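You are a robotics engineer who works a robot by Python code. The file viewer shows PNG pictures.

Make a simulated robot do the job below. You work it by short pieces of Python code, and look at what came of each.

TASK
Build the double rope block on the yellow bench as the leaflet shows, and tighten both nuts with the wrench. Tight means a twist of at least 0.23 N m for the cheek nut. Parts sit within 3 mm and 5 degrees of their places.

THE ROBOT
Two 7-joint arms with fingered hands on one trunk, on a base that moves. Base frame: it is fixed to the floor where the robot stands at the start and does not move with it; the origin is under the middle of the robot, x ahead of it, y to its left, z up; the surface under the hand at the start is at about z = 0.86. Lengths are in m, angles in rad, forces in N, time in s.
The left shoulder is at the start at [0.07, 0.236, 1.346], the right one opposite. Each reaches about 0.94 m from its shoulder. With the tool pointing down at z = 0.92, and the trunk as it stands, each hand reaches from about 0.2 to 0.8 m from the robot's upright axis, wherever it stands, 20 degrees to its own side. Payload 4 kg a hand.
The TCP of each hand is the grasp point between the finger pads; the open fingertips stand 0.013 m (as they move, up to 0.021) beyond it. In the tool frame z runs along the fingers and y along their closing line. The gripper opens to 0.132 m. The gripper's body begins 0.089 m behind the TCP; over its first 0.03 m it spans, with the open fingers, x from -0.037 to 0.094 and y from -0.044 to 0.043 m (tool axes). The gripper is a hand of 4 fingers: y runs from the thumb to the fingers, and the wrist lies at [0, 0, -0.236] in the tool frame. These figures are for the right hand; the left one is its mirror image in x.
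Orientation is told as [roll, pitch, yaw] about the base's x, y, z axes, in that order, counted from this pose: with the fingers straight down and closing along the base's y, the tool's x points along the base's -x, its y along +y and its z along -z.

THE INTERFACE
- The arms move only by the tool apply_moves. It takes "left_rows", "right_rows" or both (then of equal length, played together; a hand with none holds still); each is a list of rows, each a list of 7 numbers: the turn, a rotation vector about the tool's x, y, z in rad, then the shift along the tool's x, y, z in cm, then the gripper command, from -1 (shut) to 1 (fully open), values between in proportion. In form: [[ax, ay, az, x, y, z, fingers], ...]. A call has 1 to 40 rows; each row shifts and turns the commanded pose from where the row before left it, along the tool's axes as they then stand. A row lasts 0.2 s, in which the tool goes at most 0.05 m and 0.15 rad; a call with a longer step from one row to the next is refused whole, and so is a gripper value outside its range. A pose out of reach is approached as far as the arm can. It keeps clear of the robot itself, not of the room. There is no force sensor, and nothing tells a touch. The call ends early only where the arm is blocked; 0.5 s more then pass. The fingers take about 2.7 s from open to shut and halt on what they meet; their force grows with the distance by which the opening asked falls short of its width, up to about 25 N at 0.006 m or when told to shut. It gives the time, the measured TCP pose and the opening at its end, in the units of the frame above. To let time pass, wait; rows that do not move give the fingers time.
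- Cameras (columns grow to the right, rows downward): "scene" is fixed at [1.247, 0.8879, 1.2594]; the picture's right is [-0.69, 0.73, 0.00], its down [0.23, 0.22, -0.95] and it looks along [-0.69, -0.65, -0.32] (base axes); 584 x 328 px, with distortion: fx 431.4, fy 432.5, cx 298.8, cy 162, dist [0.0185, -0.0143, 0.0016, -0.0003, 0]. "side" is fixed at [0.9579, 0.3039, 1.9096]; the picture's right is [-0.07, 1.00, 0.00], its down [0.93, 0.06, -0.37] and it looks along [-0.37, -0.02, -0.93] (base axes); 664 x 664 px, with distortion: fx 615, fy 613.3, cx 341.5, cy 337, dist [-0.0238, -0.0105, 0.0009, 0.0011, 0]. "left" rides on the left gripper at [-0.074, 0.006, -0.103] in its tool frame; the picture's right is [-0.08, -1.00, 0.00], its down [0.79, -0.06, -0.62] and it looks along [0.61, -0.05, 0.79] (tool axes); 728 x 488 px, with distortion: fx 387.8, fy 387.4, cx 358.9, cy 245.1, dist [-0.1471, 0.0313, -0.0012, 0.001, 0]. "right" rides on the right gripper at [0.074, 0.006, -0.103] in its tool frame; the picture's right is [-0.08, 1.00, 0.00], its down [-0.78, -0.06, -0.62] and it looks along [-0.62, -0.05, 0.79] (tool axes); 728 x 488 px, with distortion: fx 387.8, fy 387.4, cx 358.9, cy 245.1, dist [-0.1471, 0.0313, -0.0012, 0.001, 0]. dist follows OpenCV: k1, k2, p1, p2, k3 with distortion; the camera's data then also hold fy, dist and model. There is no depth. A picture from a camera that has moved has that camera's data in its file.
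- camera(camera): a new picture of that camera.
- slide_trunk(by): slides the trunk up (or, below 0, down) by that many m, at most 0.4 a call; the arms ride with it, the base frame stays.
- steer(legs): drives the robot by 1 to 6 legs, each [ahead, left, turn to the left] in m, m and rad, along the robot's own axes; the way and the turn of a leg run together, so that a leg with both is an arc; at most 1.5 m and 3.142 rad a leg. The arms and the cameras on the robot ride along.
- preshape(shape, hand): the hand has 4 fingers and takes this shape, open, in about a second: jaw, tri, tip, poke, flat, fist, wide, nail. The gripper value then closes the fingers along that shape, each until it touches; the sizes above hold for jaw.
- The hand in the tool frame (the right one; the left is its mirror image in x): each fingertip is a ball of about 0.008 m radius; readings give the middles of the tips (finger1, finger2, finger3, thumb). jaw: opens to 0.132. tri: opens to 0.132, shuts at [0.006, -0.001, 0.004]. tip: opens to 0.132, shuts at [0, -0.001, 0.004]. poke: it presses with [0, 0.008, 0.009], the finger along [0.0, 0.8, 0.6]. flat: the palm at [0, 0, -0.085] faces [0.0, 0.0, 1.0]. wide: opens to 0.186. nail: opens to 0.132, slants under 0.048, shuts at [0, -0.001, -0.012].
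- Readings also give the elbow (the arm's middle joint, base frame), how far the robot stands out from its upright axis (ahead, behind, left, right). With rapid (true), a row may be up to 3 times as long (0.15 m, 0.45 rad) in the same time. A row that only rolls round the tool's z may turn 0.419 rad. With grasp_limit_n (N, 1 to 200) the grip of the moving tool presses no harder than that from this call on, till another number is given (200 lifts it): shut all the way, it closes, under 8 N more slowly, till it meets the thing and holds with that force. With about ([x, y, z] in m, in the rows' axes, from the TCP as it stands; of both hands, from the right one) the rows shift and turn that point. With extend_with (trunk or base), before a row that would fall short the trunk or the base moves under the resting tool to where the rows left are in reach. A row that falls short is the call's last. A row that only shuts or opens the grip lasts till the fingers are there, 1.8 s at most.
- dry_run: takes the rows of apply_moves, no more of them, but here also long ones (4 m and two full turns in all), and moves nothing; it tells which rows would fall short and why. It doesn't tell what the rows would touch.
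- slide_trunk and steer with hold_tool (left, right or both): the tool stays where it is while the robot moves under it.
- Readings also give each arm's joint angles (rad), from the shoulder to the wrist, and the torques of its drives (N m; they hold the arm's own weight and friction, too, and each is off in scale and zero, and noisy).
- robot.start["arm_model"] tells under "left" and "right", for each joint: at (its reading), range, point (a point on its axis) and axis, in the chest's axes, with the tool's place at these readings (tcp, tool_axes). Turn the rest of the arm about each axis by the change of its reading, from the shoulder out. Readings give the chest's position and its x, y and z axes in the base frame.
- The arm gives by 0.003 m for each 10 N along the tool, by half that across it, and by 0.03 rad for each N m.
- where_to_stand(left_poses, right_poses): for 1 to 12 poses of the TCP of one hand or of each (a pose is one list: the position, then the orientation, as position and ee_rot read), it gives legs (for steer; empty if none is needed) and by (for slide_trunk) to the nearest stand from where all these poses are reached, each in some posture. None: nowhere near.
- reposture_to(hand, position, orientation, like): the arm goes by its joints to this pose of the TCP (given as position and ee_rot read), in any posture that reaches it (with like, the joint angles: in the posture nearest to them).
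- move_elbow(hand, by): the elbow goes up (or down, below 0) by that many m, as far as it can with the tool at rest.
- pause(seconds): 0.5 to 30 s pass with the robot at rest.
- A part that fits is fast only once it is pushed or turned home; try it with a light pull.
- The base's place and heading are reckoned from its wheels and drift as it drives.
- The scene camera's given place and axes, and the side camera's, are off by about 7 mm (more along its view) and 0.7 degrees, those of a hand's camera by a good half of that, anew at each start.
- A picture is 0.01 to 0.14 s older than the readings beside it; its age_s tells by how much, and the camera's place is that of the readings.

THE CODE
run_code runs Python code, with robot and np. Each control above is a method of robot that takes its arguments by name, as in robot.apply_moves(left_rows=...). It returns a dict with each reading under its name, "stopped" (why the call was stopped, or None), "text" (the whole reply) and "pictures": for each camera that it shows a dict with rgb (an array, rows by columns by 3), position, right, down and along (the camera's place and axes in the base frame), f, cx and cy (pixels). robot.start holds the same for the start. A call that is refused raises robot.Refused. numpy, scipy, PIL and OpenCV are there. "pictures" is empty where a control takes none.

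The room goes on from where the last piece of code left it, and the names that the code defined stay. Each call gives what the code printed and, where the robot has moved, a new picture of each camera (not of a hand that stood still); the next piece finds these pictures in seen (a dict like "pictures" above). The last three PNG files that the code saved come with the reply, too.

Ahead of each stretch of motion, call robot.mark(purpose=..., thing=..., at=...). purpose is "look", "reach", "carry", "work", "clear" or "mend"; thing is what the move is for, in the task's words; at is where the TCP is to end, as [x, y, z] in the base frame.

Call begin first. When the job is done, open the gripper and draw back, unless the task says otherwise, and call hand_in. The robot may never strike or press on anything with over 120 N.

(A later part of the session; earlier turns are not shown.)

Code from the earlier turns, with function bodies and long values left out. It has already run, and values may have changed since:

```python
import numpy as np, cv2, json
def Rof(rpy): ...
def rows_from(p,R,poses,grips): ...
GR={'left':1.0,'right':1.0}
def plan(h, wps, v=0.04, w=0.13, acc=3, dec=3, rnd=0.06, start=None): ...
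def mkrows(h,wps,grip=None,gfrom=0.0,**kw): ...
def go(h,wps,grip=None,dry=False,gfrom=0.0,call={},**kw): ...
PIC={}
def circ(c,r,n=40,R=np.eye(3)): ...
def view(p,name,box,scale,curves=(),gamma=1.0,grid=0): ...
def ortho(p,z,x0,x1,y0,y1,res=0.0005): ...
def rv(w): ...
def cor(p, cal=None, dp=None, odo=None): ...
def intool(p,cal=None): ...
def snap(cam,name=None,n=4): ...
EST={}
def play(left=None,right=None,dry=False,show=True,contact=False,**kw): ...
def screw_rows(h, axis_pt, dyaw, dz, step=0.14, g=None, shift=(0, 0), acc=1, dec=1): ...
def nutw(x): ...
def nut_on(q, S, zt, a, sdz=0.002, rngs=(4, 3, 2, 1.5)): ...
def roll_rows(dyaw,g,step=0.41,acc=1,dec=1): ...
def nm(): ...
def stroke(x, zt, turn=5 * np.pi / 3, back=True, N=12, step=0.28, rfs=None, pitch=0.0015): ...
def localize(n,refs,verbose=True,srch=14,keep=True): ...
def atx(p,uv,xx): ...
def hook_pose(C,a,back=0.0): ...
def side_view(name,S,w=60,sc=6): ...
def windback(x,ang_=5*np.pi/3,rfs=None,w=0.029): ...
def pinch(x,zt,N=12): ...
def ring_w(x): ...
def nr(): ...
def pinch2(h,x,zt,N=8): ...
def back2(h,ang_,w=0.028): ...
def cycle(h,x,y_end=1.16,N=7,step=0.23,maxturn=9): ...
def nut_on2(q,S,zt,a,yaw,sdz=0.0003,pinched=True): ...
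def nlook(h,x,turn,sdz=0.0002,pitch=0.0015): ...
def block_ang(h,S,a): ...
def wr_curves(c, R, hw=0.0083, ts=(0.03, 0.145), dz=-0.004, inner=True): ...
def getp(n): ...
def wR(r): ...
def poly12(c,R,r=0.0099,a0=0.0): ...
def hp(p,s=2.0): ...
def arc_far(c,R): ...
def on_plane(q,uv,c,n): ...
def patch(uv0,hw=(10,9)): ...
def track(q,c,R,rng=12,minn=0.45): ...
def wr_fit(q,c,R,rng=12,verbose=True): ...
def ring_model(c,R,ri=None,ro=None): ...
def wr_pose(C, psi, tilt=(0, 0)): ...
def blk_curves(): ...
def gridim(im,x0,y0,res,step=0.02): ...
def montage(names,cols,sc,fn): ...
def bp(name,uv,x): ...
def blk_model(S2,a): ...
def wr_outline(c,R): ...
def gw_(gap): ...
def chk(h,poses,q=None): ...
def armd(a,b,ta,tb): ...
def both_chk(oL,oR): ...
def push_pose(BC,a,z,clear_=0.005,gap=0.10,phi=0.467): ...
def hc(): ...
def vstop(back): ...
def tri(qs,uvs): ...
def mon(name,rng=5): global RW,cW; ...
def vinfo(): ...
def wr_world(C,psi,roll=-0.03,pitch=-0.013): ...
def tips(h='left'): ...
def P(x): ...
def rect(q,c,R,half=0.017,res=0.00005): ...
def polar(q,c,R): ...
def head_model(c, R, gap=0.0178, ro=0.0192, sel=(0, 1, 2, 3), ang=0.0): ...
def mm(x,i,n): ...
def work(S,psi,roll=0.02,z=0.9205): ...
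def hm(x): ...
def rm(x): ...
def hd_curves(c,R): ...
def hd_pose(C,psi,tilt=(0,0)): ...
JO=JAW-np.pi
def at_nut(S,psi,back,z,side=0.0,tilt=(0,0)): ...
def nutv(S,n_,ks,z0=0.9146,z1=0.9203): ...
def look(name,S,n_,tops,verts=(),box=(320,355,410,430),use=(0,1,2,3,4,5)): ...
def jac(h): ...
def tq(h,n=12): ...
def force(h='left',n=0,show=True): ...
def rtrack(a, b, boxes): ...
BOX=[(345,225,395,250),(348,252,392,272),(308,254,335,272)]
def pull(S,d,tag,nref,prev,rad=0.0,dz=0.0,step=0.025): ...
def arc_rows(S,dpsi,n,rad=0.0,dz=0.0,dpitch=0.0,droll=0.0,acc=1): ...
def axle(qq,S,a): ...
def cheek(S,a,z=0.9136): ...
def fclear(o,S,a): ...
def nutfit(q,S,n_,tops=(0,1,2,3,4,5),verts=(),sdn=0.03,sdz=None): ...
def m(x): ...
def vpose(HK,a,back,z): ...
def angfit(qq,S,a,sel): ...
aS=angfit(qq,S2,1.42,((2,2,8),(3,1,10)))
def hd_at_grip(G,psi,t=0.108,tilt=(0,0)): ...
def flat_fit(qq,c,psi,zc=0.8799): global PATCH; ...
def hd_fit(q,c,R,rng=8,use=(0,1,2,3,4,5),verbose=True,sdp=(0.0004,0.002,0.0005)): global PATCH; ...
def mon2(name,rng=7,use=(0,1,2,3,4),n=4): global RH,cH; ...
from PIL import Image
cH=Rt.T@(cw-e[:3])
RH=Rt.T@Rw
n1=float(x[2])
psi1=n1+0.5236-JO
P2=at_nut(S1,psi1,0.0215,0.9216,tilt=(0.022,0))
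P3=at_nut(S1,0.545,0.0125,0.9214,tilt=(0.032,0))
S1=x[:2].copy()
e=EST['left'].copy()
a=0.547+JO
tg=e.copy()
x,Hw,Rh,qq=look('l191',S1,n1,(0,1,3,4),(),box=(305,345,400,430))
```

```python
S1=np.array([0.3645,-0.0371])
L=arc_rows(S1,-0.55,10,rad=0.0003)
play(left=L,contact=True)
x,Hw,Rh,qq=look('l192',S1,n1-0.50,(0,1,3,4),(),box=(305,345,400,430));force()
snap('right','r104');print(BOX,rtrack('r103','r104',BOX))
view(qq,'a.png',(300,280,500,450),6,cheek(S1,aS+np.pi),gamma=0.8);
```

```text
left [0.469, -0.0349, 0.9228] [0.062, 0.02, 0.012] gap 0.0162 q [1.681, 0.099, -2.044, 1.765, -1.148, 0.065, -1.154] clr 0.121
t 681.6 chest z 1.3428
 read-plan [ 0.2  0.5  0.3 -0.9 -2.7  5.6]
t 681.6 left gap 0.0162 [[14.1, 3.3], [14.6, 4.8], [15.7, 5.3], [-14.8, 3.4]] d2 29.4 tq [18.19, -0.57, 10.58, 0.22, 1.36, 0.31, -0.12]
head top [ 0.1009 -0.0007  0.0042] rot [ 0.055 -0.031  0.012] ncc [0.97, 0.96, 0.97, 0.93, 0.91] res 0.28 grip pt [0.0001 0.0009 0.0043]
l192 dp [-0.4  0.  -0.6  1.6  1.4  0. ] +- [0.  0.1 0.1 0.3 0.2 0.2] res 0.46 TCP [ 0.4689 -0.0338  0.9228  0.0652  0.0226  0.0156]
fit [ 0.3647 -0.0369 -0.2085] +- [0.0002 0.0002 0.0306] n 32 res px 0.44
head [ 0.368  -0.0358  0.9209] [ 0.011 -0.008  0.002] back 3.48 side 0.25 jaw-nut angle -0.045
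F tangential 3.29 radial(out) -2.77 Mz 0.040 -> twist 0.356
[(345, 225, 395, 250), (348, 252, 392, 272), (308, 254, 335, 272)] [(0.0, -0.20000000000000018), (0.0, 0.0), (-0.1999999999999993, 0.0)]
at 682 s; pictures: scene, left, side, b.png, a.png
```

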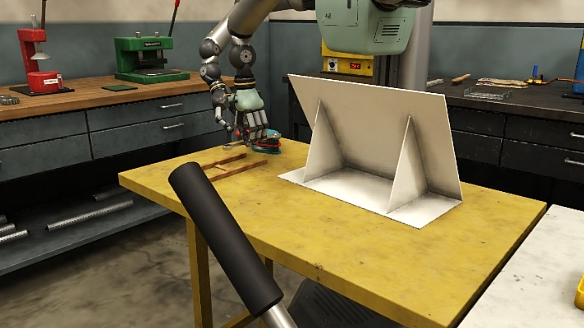

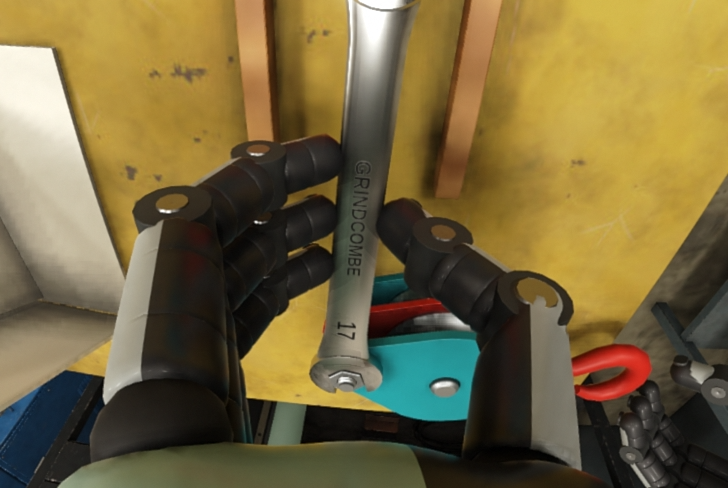

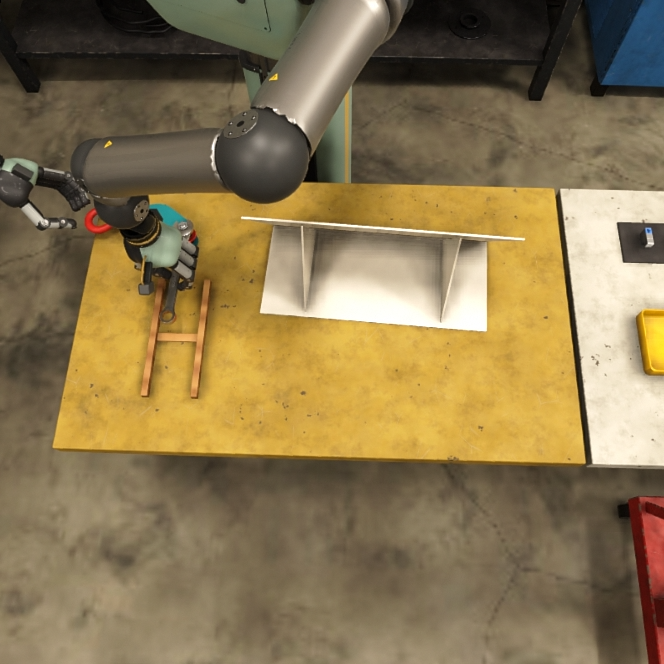

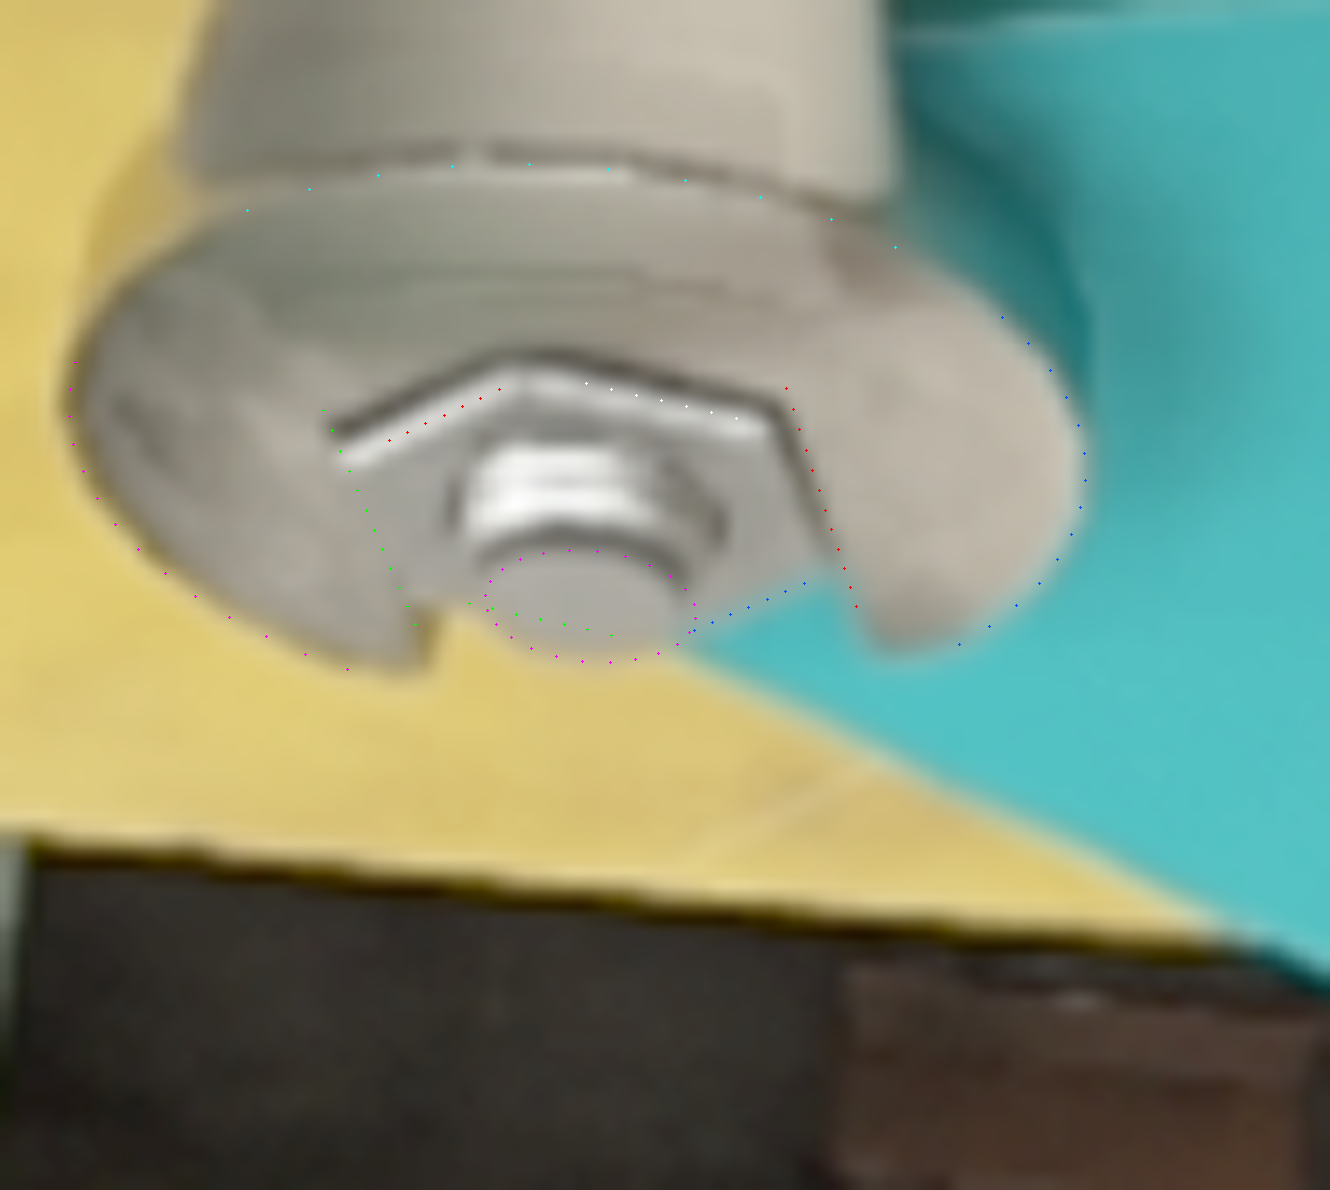

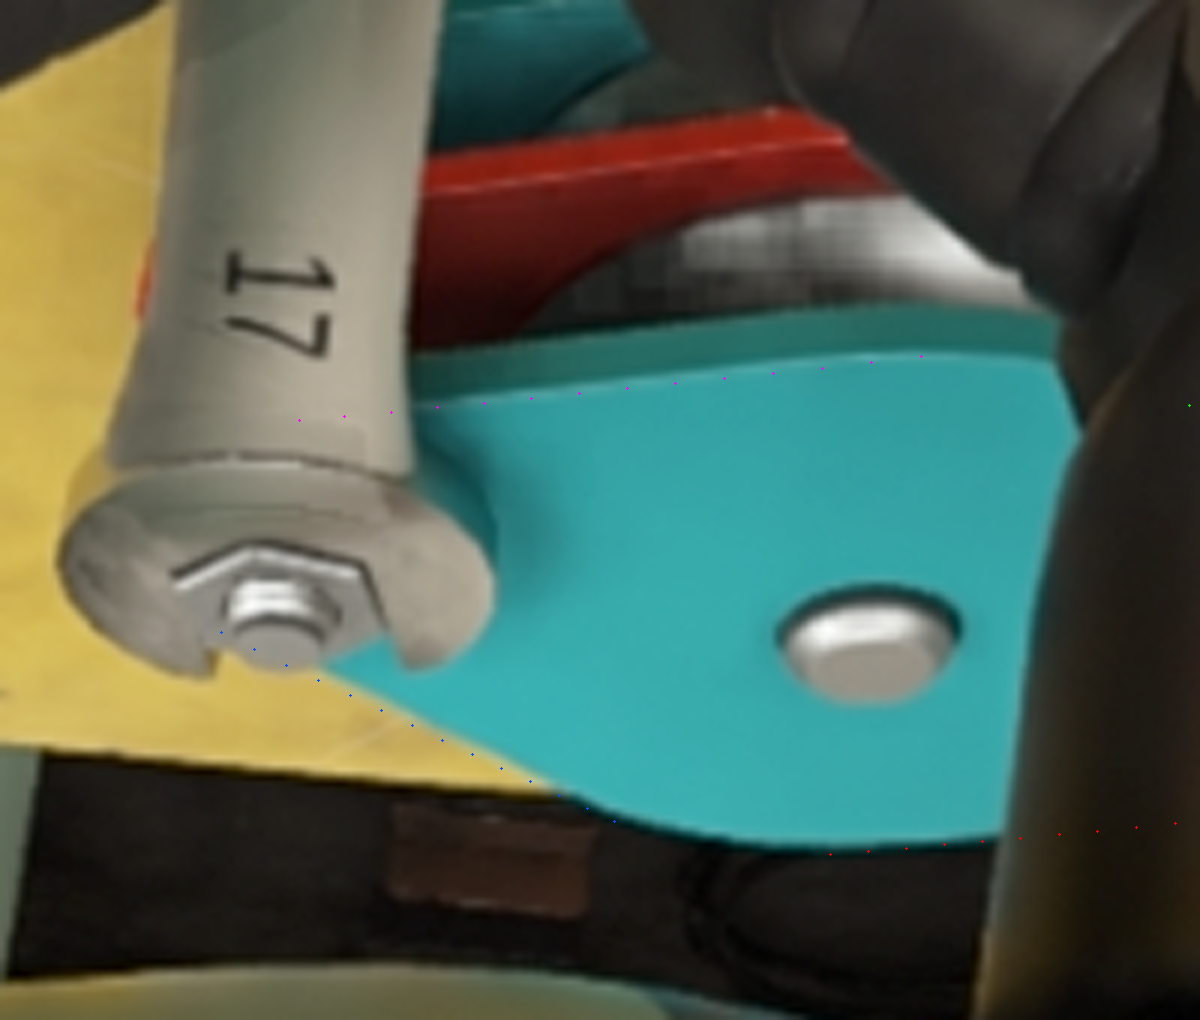

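```python
L=arc_rows(S1,-0.30,7,rad=0.0003)
play(left=L,contact=True)
x,Hw,Rh,qq=look('l193',S1,n1-0.80,(0,1,3,4),(),box=(305,345,400,430));force()
snap('right','r105');print(rtrack('r103','r105',BOX))
view(qq,'a.png',(300,280,500,450),6,cheek(S1,aS+np.pi),gamma=0.8);
```

```text
left [0.4667, -0.0639, 0.9225] [0.062, 0.02, -0.288] gap 0.0161 q [1.712, -0.002, -2.082, 1.693, -1.103, 0.106, -1.419] clr 0.143
t 683.6 chest z 1.3423
 read-plan [ 2.1  2.  -0.3 -3.2 -2.6 -0.9]
t 683.6 left gap 0.0161 [[15.7, 4.5], [15.8, 4.8], [16.3, 3.1], [-14.8, 3.4]] d2 30.6 tq [17.51, -0.6, 10.88, 1.42, 1.35, 0.98, -0.19]
head top [ 0.1002 -0.0048  0.004 ] rot [ 0.055 -0.03  -0.033] ncc [0.94, 0.96, 0.95, 0.94, 0.89] res 0.31 grip pt [-0.0004  0.0014  0.0044]
l193 dp [-1.  -0.5  0.3  1.4  0.4  0.4] +- [0.  0.1 0.  0.3 0.2 0.2] res 0.49 TCP [ 0.4669 -0.063   0.923   0.0632  0.0214 -0.2845]
fit [ 0.3654 -0.0373 -0.5001] +- [0.0002 0.0002 0.0288] n 24 res px 0.52
head [ 0.3694 -0.0392  0.9208] [ 0.008 -0.01  -0.252] back 4.01 side -1.95 jaw-nut angle -0.007
F tangential 3.46 radial(out) -4.60 Mz 0.110 -> twist 0.373
[(10.600000000000001, -1.6), (7.0, -1.0), (1.3999999999999986, -0.20000000000000018)]
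at 684 s; pictures: scene, left, side, b.png, a.png
```

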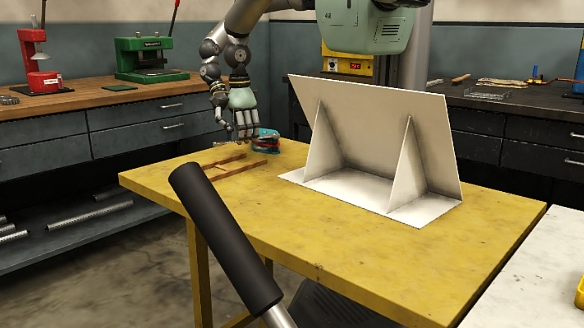

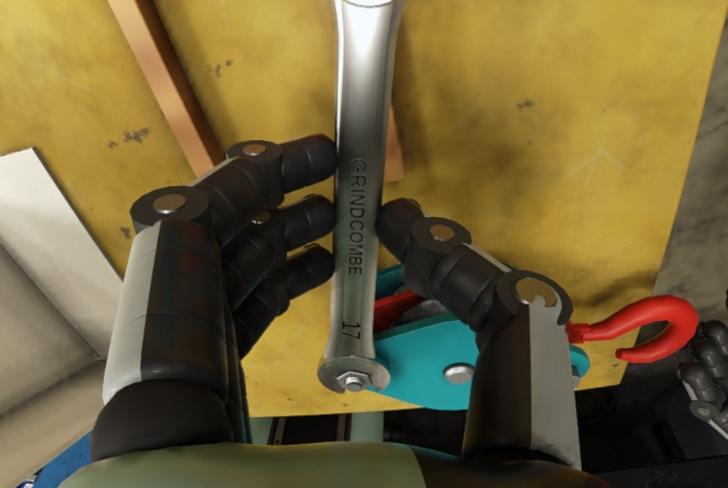

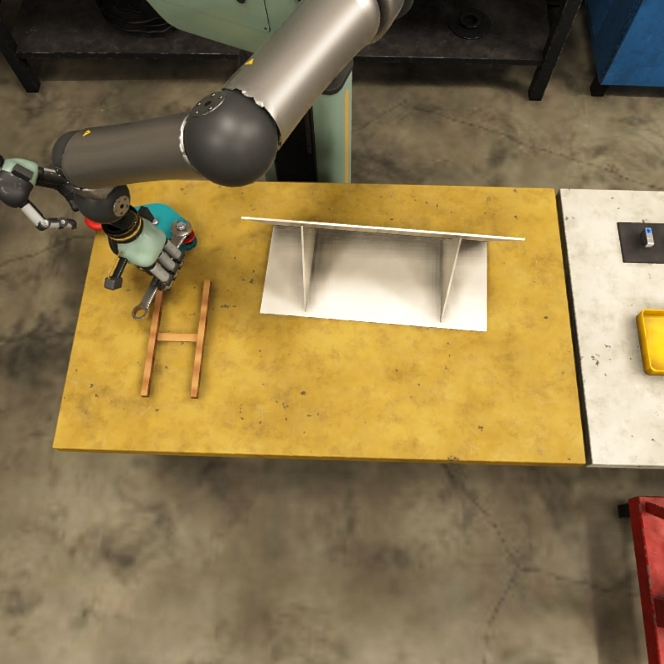

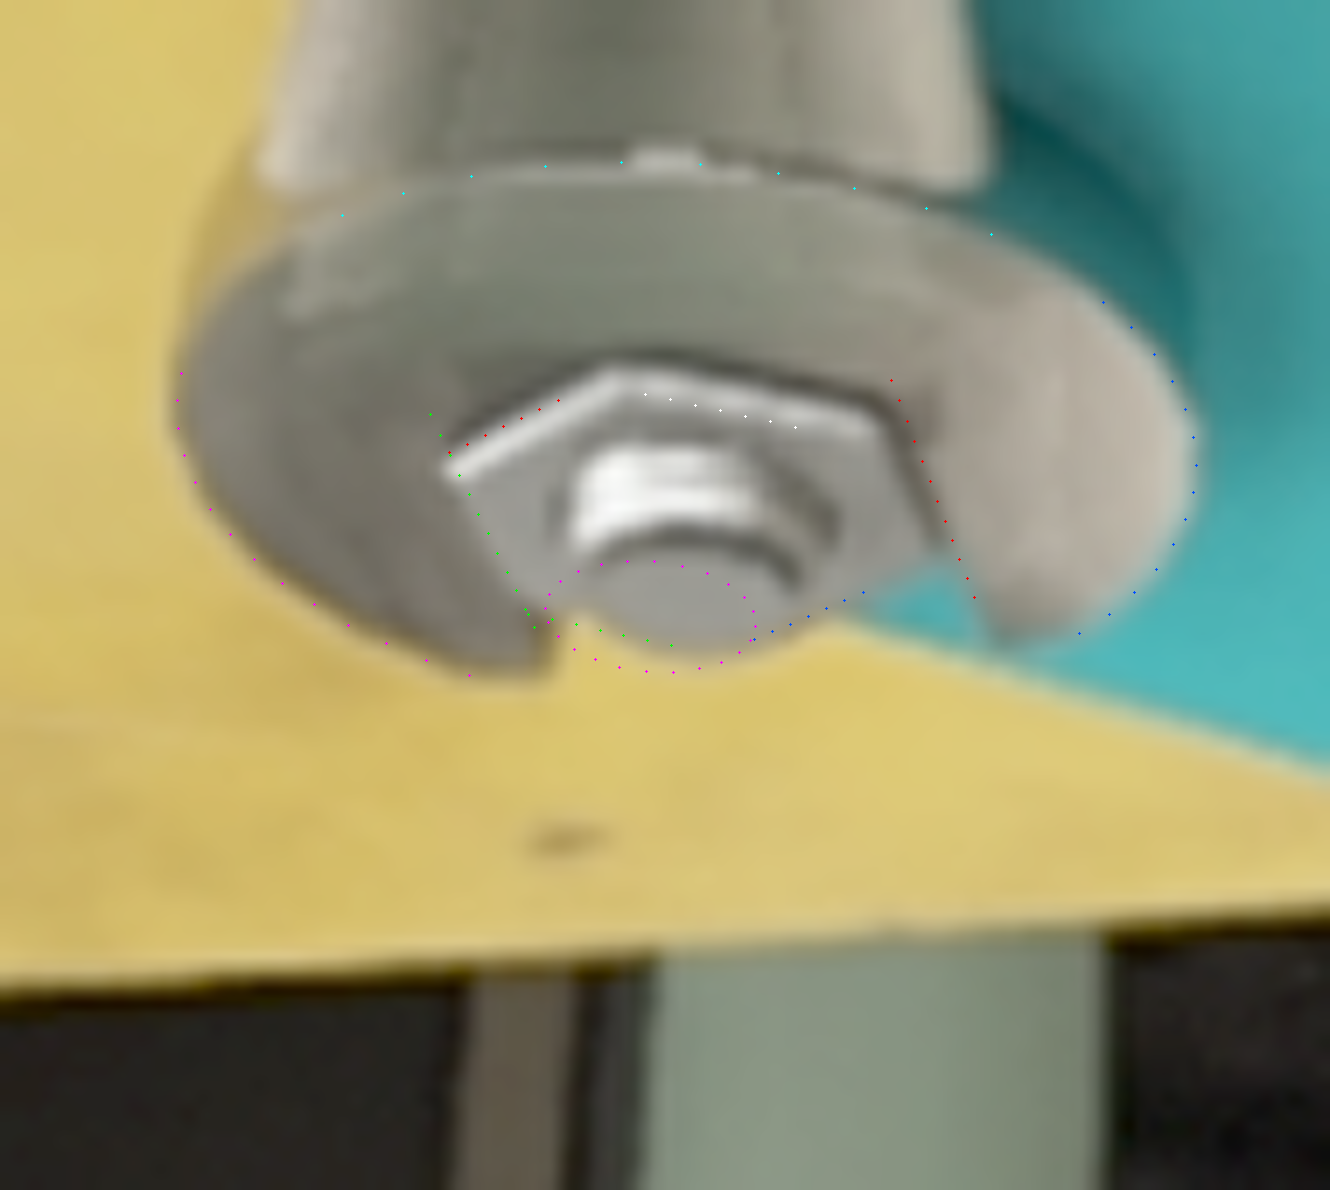

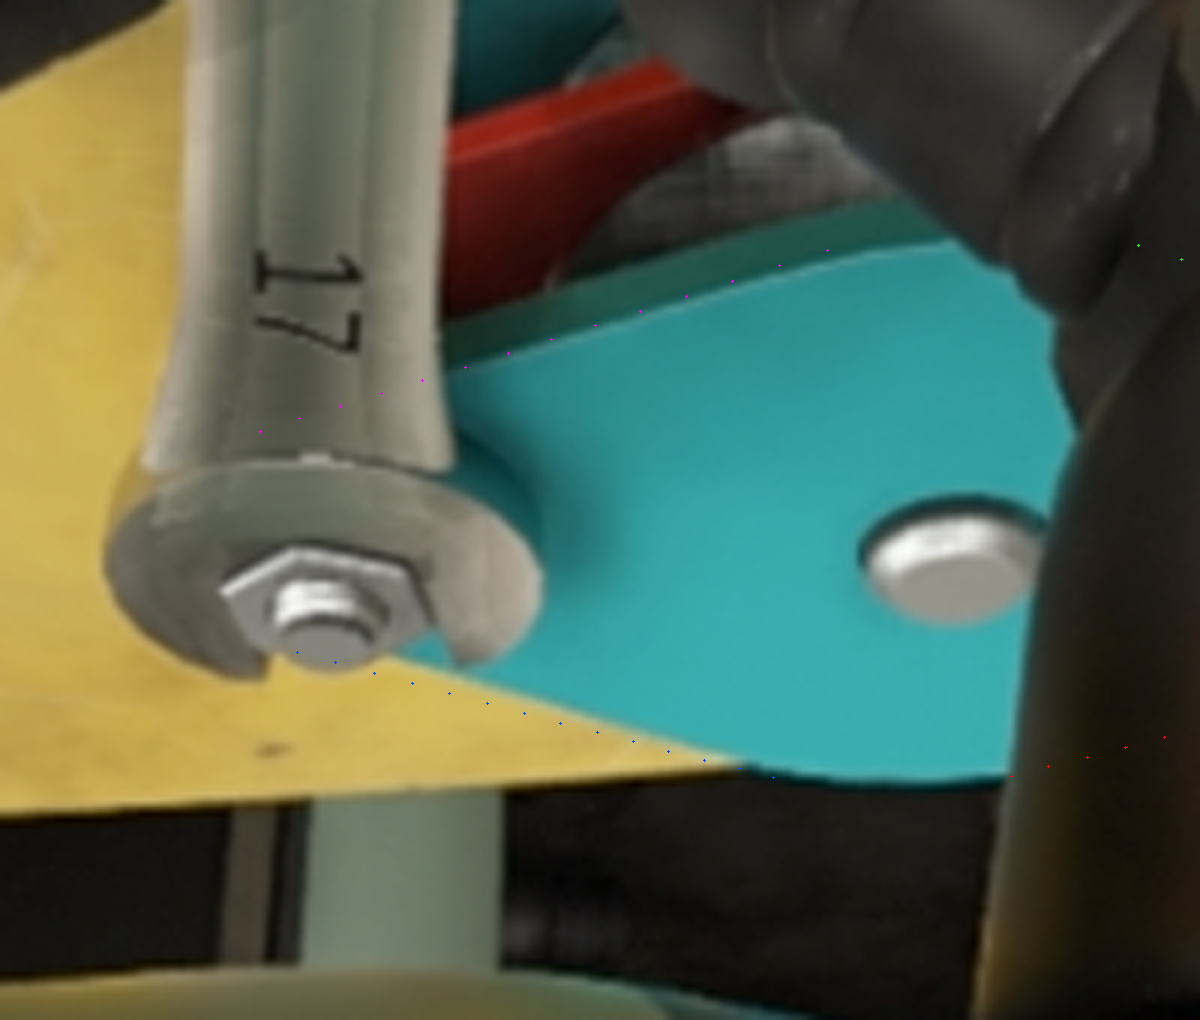

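```python
force(n=0)
e=EST['left'].copy();a=-0.252+JO
Sp=Hw[:2]-0.0033*np.array([np.cos(a),np.sin(a)]);print(Sp)
dp_=0.095;ps=[]
def turned(e,S,d): 
    o=e.copy();o[:2]=S+rv([0,0,d])[:2,:2]@(e[:2]-S);o[5]+=d;return o
for s in (0.35,0.8,1.0): ps.append(turned(e,Sp,dp_*s))
a2=a+0.05;u2=np.array([np.cos(a2),np.sin(a2)]);b=ps[-1].copy()
for s in (0.003,0.008,0.014,0.020,0.024):
    o=b.copy();o[:2]+=s*u2;o[2]+=0.0003*s/0.024;ps.append(o)
robot.mark(purpose='clear',thing='wrench off the tightened nut',at=[float(v) for v in ps[-1][:3]])
play(left=rows_from(e[:3],Rof(e[3:]),[(o[:3],Rof(o[3:])) for o in ps],[GR['left']]*len(ps)))
x,Hw,Rh,qq=look('l194',Sp,-0.44,(0,1,3,4),(),box=(305,345,400,430));force()
snap('right','r106');print(rtrack('r103','r106',BOX))
view(qq,'a.png',(300,280,500,450),6,cheek(x[:2],aS-0.03+np.pi),gamma=0.8);
```

```text
F tangential 3.46 radial(out) -4.60 Mz 0.110 -> twist 0.373
[ 0.3661 -0.0393]
left [0.4893, -0.0551, 0.9239] [0.058, 0.025, -0.198] gap 0.0157 q [1.707, 0.044, -2.087, 1.662, -1.103, 0.122, -1.407] clr 0.139
t 685.4 chest z 1.3429
 read-plan [-2.4 -2.2  0.6 -5.2  3.6 -5.8]
t 685.4 left gap 0.0157 [[15.3, 3.0], [14.5, 5.2], [16.3, 3.1], [-14.8, 3.4]] d2 29.4 tq [20.17, 1.78, 8.42, -0.58, -0.06, 0.06, -0.11]
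head top [ 0.1008 -0.002   0.0049] rot [ 0.052 -0.04   0.002] ncc [0.95, 0.96, 0.96, 0.94, 0.93] res 0.41 grip pt [0.     0.0007 0.0042]
l194 dp [-0.2  0.2 -0.8  0.2  0.8 -0.3] +- [0.  0.1 0.  0.3 0.2 0.2] res 0.58 TCP [ 0.4899 -0.0541  0.9231  0.058   0.0257 -0.1956]
fit [ 0.3664 -0.0388 -0.4369] +- [0.0002 0.0002 0.0285] n 35 res px 0.43
head [ 0.3906 -0.0362  0.9207] [ 0.006 -0.014 -0.199] back 24.26 side 0.91 jaw-nut angle -0.017
F tangential -0.40 radial(out) -0.06 Mz 0.030 -> twist -0.043
[(9.799999999999997, -1.6), (6.199999999999999, -1.2000000000000002), (0.8000000000000007, 0.0)]
at 685 s; pictures: scene, left, side, b.png, a.png
```

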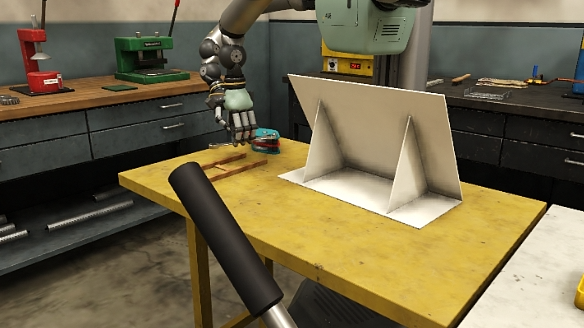

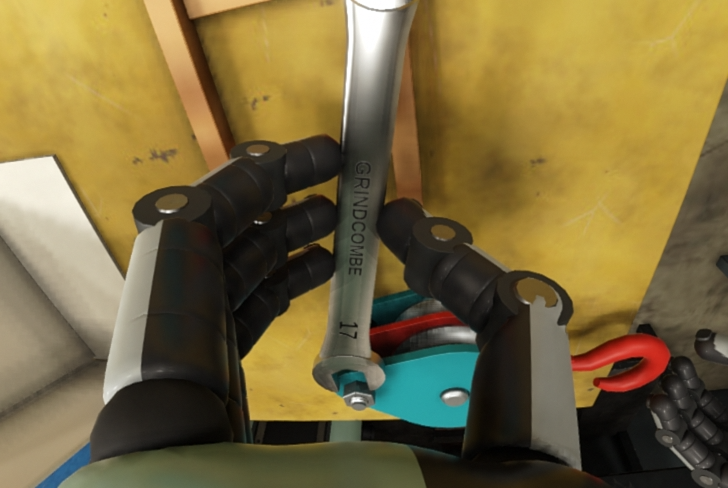

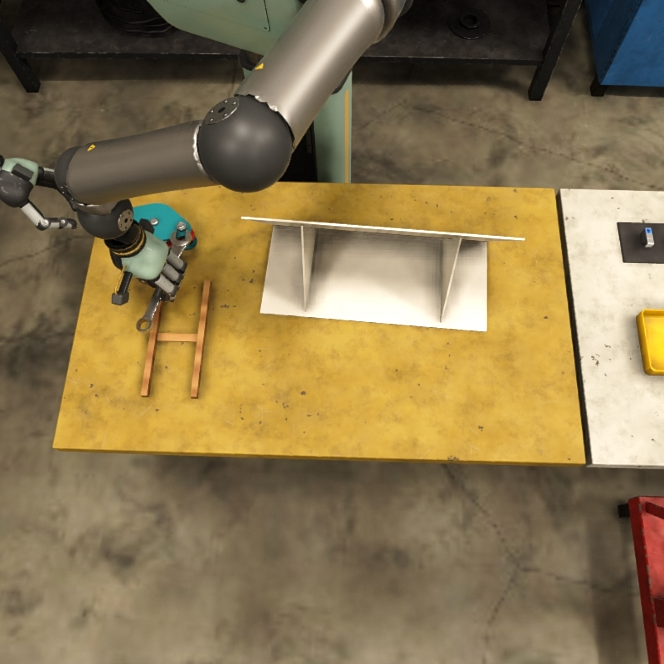

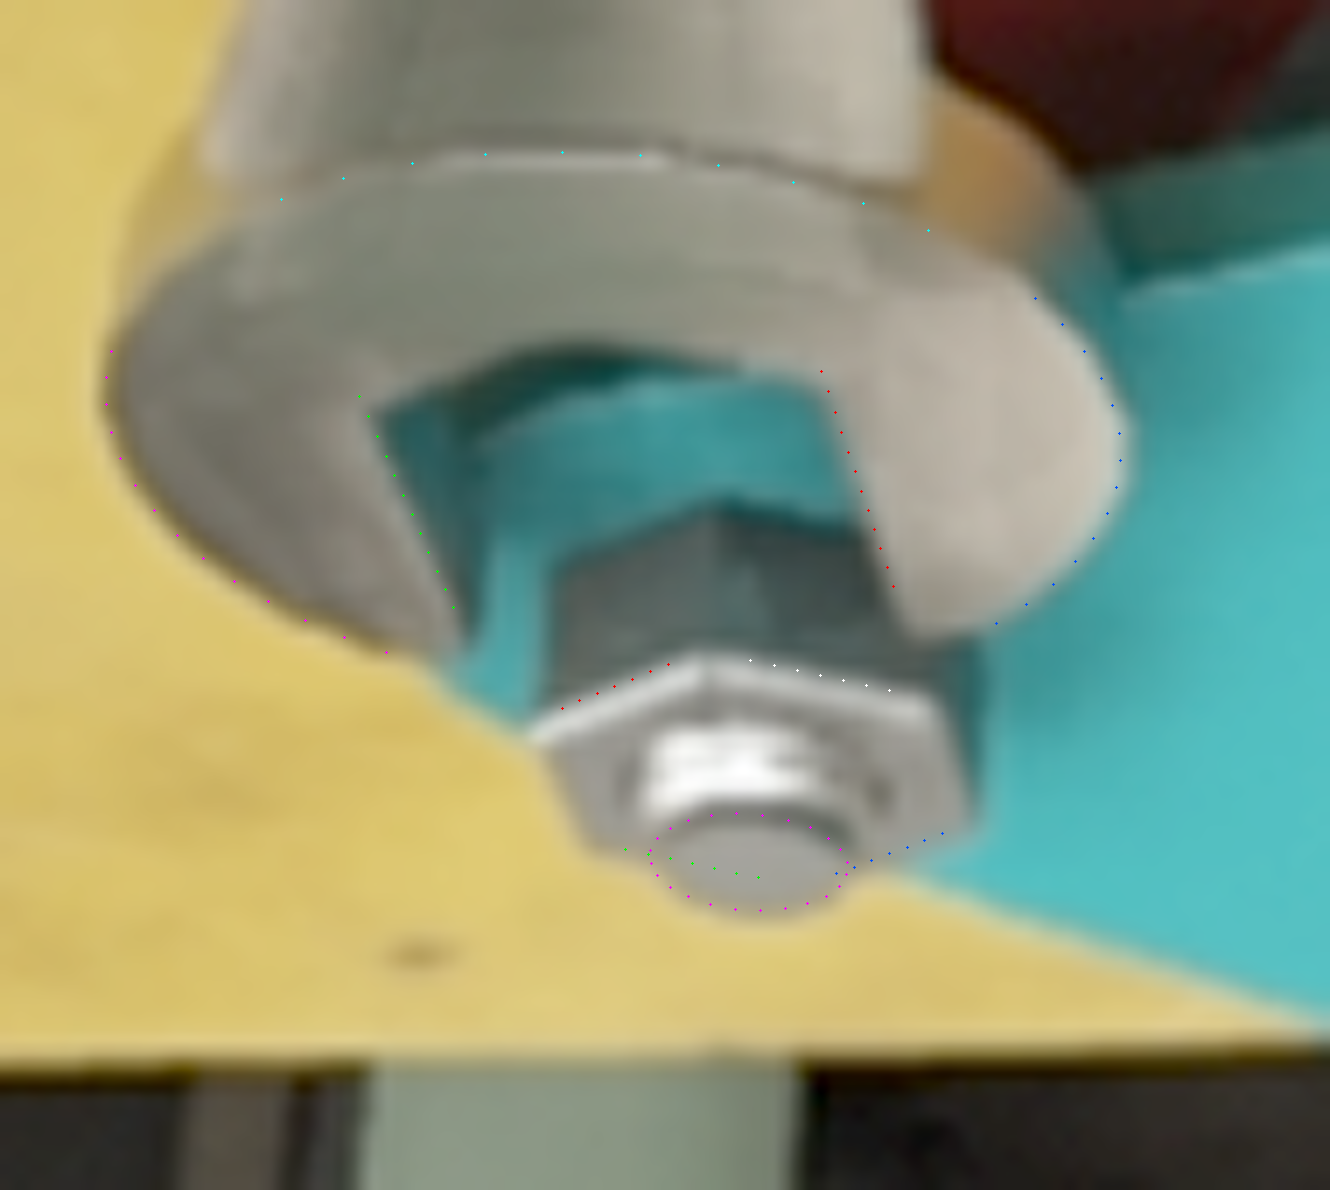

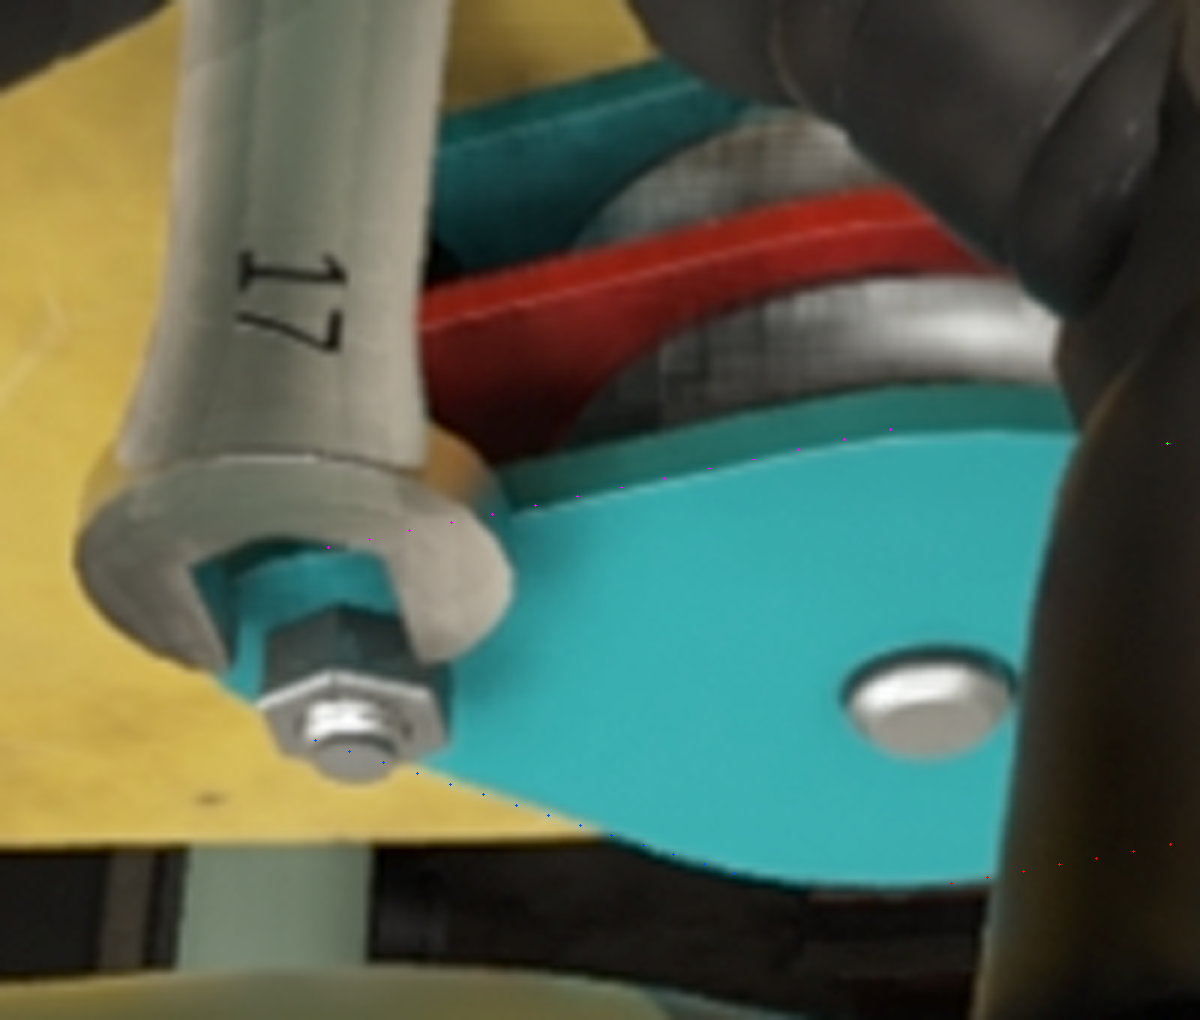

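```python
S1=x[:2].copy();n1=float(x[2])
aS=angfit(qq,S1,aS-0.03+np.pi,((3,3,13),(2,4,12)))-np.pi
S2=S1-0.1115*np.array([np.cos(aS),np.sin(aS)]);n2=aS-1.97+np.pi/3;psi2=n2+0.5236-JO
print(aS,S2,n2,psi2)
# free fit of the grip
c1,R1=hd_fit(intool(PIC['l194']),cH,RH,3,(0,1,2,3,4),sdp=(0.003,0.003,0.003))
c1,R1=hd_fit(intool(PIC['l187']),np.array([0.101,-0.002,0.0009]),RH,5,(0,1,2,3,4),sdp=(0.003,0.003,0.003))
def tl(p,b=0.025): return (b+p*np.sin(JO),-p*np.cos(JO))
for p in (0.07,0.085,0.1):
    print(p,[fclear(at_nut(S2,ps_,bk,0.922+bk*p,tilt=tl(p)),S2,aS) for ps_,bk in ((psi2,0.024),(psi2,0.012),(psi2,0.003),(psi2-0.15,0.003),(psi2-0.3,0.003),(psi2-0.5,0.003))])
_=chk('left',[at_nut(S2,ps_,bk,0.922,tilt=tl(0.085)) for ps_,bk in ((psi2,0.03),(psi2,0.003),(psi2-0.3,0.003),(psi2-0.6,0.003))])
Image.fromarray(np.hstack([view(PIC[n],None,(300,0,430,420),3,gamma=0.7) for n in('l187','l191','l194')])).save('a.png')
o=ortho(cor(PIC['l193']),0.8895,0.29,0.42,-0.27,-0.12,0.0002);Image.fromarray(o).save('b.png')
```

```text
fit [4.541] +- [0.0052] n 10 res px 0.08
1.3993846936421184 [ 0.3474 -0.1487] 0.47658224483871603 0.7315739504615077
head top [ 0.1008 -0.002   0.0049] rot [ 0.053 -0.039  0.002] ncc [0.95, 0.96, 0.96, 0.94, 0.92] res 0.35 grip pt [0.0001 0.0007 0.0043]
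head top [ 0.1014 -0.002   0.0011] rot [ 0.043 -0.004 -0.   ] ncc [0.98, 0.97, 0.94, 0.93, 0.73] res 0.15 grip pt [0.0007 0.0008 0.0041]
0.07 [np.float64(10.9), np.float64(5.5), np.float64(4.3), np.float64(4.9), np.float64(7.3), np.float64(15.2)]
0.085 [np.float64(12.1), np.float64(6.8), np.float64(5.6), np.float64(6.1), np.float64(8.3), np.float64(16.1)]
0.1 [np.float64(13.3), np.float64(8.1), np.float64(6.8), np.float64(7.3), np.float64(9.3), np.float64(16.9)]
left [ 0.437 -0.055  0.931  0.099 -0.043  0.734] [ 1.62  0.03 -1.95  1.72 -1.26  0.07 -0.4 ] 0.0001 leaflet 0.133 elbow [0.52 0.16 1.35] wrist [ 0.44 -0.08  1.24]
left [ 0.423 -0.078  0.931  0.099 -0.043  0.734] [ 1.61 -0.04 -1.94  1.66 -1.27  0.08 -0.38] 0.0 leaflet 0.14 elbow [0.51 0.14 1.35] wrist [ 0.43 -0.11  1.24]
left [ 0.44  -0.103  0.931  0.099 -0.043  0.434] [ 1.65 -0.12 -1.99  1.55 -1.23  0.14 -0.71] 0.0 leaflet 0.157 elbow [0.5  0.12 1.36] wrist [ 0.43 -0.13  1.24]
left [ 0.45  -0.133  0.931  0.099 -0.043  0.134] [ 1.69 -0.22 -2.05  1.43 -1.19  0.2  -1.02] 0.0 leaflet 0.174 elbow [0.48 0.09 1.37] wrist [ 0.43 -0.16  1.24]
at 685 s; pictures: a.png, b.png
```

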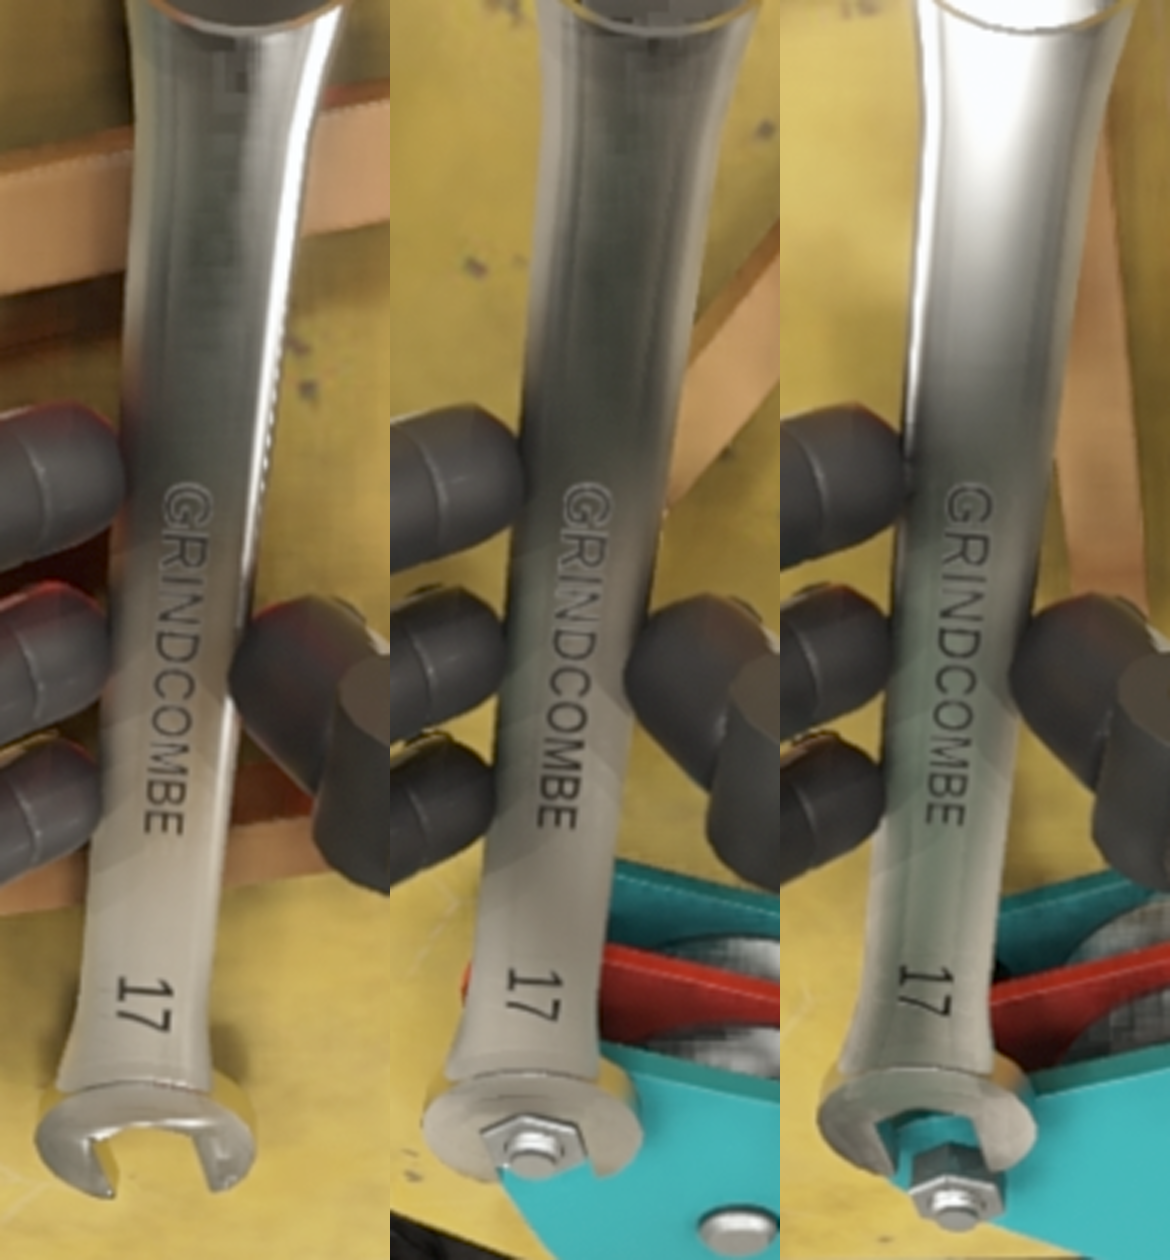

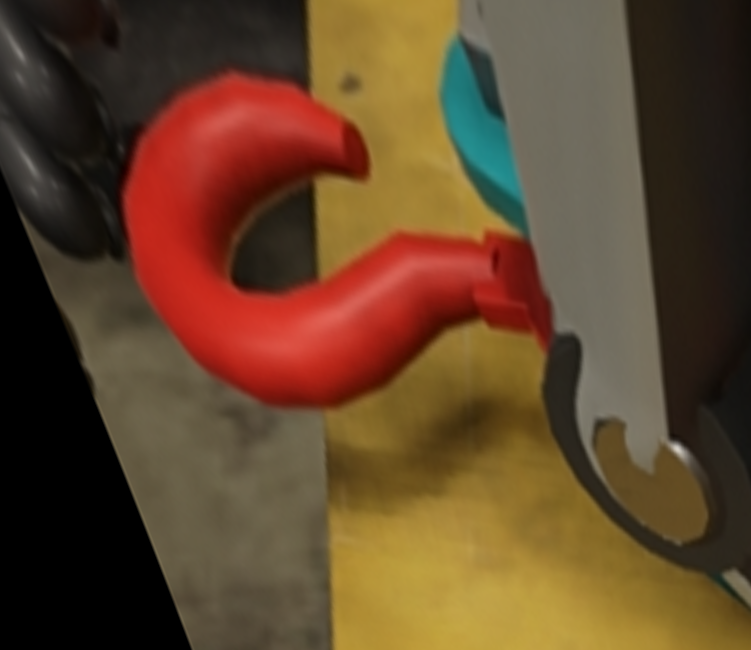

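```python
PT=0.068
HK=S2-0.0687*np.array([np.cos(aS),np.sin(aS)])+np.array([0.001,0.001])
def spose(HK,a,gap,op=0.08,z=0.8895):
    rpy=np.array([0.005,-0.749,a]);Rr=Rof(rpy);yh=np.array([-np.sin(a),np.cos(a),0])
    return np.r_[np.r_[HK,z]+(0.036+gap)*yh-Rr@np.array([0,op/2+0.008,0.005]),rpy]
e=EST['left'];P1=at_nut(S2,psi2,0.029,0.931,tilt=tl(PT))
W1=e.copy();W1[2]+=0.019;W1[:2]+=0.002*np.array([1,0])
W2=e+0.6*(P1-e);W2[2]=0.9455
L=mkrows('left',[W1,W2,P1],v=0.02,w=0.11,rnd=0.008,acc=2,dec=2)
PR=spose(HK,aS,0.012);print(P1.round(4),PR.round(4),len(L))
er=EST['right'];n=len(L);k0=6
u=np.r_[np.zeros(k0),0.5-0.5*np.cos(np.pi*np.arange(1,n-k0+1)/(n-k0))]
ps=[(er[:3]+(PR[:3]-er[:3])*s,Rof(er[3:]+(PR[3:]-er[3:])*s)) for s in u]
Rr=rows_from(er[:3],Rof(er[3:]),ps,[gw_(0.08)]*n)
print(play(left=L,right=Rr,dry=True)['text'])
# head path check
w0,out=plan('left',[W1,W2,P1],v=0.02,w=0.11,rnd=0.008,acc=2,dec=2)
for o in out:
    H_=o[:3]+Rof(o[3:])@cH;print(H_.round(3),'dS1',round(np.linalg.norm(H_[:2]-S1),3),'fclear',fclear(o,S2,aS))
```

```text
[ 0.4367 -0.0557  0.9387  0.095  -0.0261  0.7347] [ 0.3362 -0.2186  0.893   0.005  -0.749   1.3994] 12
12 every row is in reach
left fingertips at the last pose, as now bent (base frame): [[0.443, -0.03, 0.937], [0.426, -0.045, 0.936], [0.409, -0.06, 0.936], [0.447, -0.067, 0.935]]
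right fingertips at the last pose, as now bent (base frame): [[0.311, -0.228, 0.874], [0.314, -0.212, 0.889], [0.317, -0.195, 0.905], [0.358, -0.221, 0.891]]
every row is in reach
left fingertips at the last pose, as now bent (base frame): [[0.443, -0.03, 0.937], [0.426, -0.045, 0.936], [0.409, -0.06, 0.936], [0.447, -0.067, 0.935]]
right fingertips at the last pose, as now bent (base frame): [[0.311, -0.228, 0.874], [0.314, -0.212, 0.889], [0.317, -0.195, 0.905], [0.358, -0.221, 0.891]]
[ 0.391 -0.036  0.927] dS1 0.025 fclear 76.1
[ 0.39  -0.039  0.937] dS1 0.024 fclear 77.1
[ 0.383 -0.049  0.94 ] dS1 0.02 fclear 70.3
[ 0.377 -0.06   0.94 ] dS1 0.023 fclear 63.0
[ 0.372 -0.07   0.94 ] dS1 0.031 fclear 55.9
[ 0.368 -0.08   0.94 ] dS1 0.041 fclear 49.3
[ 0.365 -0.09   0.939] dS1 0.051 fclear 43.0
[ 0.363 -0.099  0.938] dS1 0.06 fclear 36.7
[ 0.362 -0.108  0.936] dS1 0.069 fclear 30.4
[ 0.362 -0.116  0.933] dS1 0.078 fclear 24.4
[ 0.363 -0.122  0.932] dS1 0.083 fclear 20.6
[ 0.363 -0.124  0.931] dS1 0.086 fclear 18.9
at 685 s; pictures: scene, side
```

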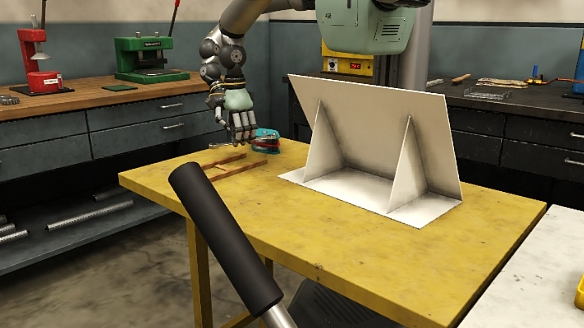

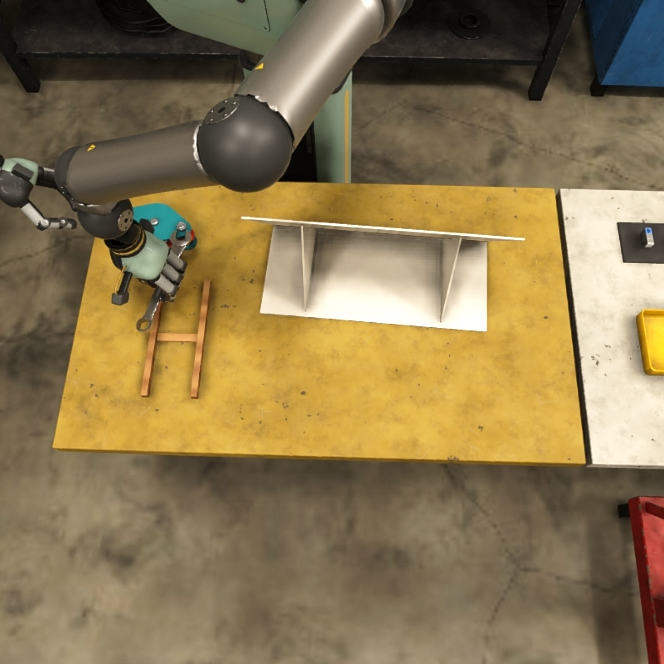

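```python
qr=cor(PIC['r106'])
view(qr,'a.png',(270,130,500,330),6,[circ([HK[0],HK[1],0.8895],0.028,60),circ([HK[0],HK[1],0.8965],0.021,60),circ([HK[0],HK[1],0.8825],0.021,60),circ([S2[0],S2[1],0.9254],0.004,20)],gamma=0.7,grid=20)
ql=cor(PIC['l193'])
view(ql,'b.png',(560,270,728,400),7,[circ([HK[0],HK[1],0.8895],0.028,60),circ([HK[0],HK[1],0.8965],0.021,60),circ([HK[0],HK[1],0.8825],0.021,60),circ([HK[0],HK[1],0.8895],0.014,60)],gamma=0.7,grid=20);
```

```text
at 685 s; pictures: a.png, b.png
```

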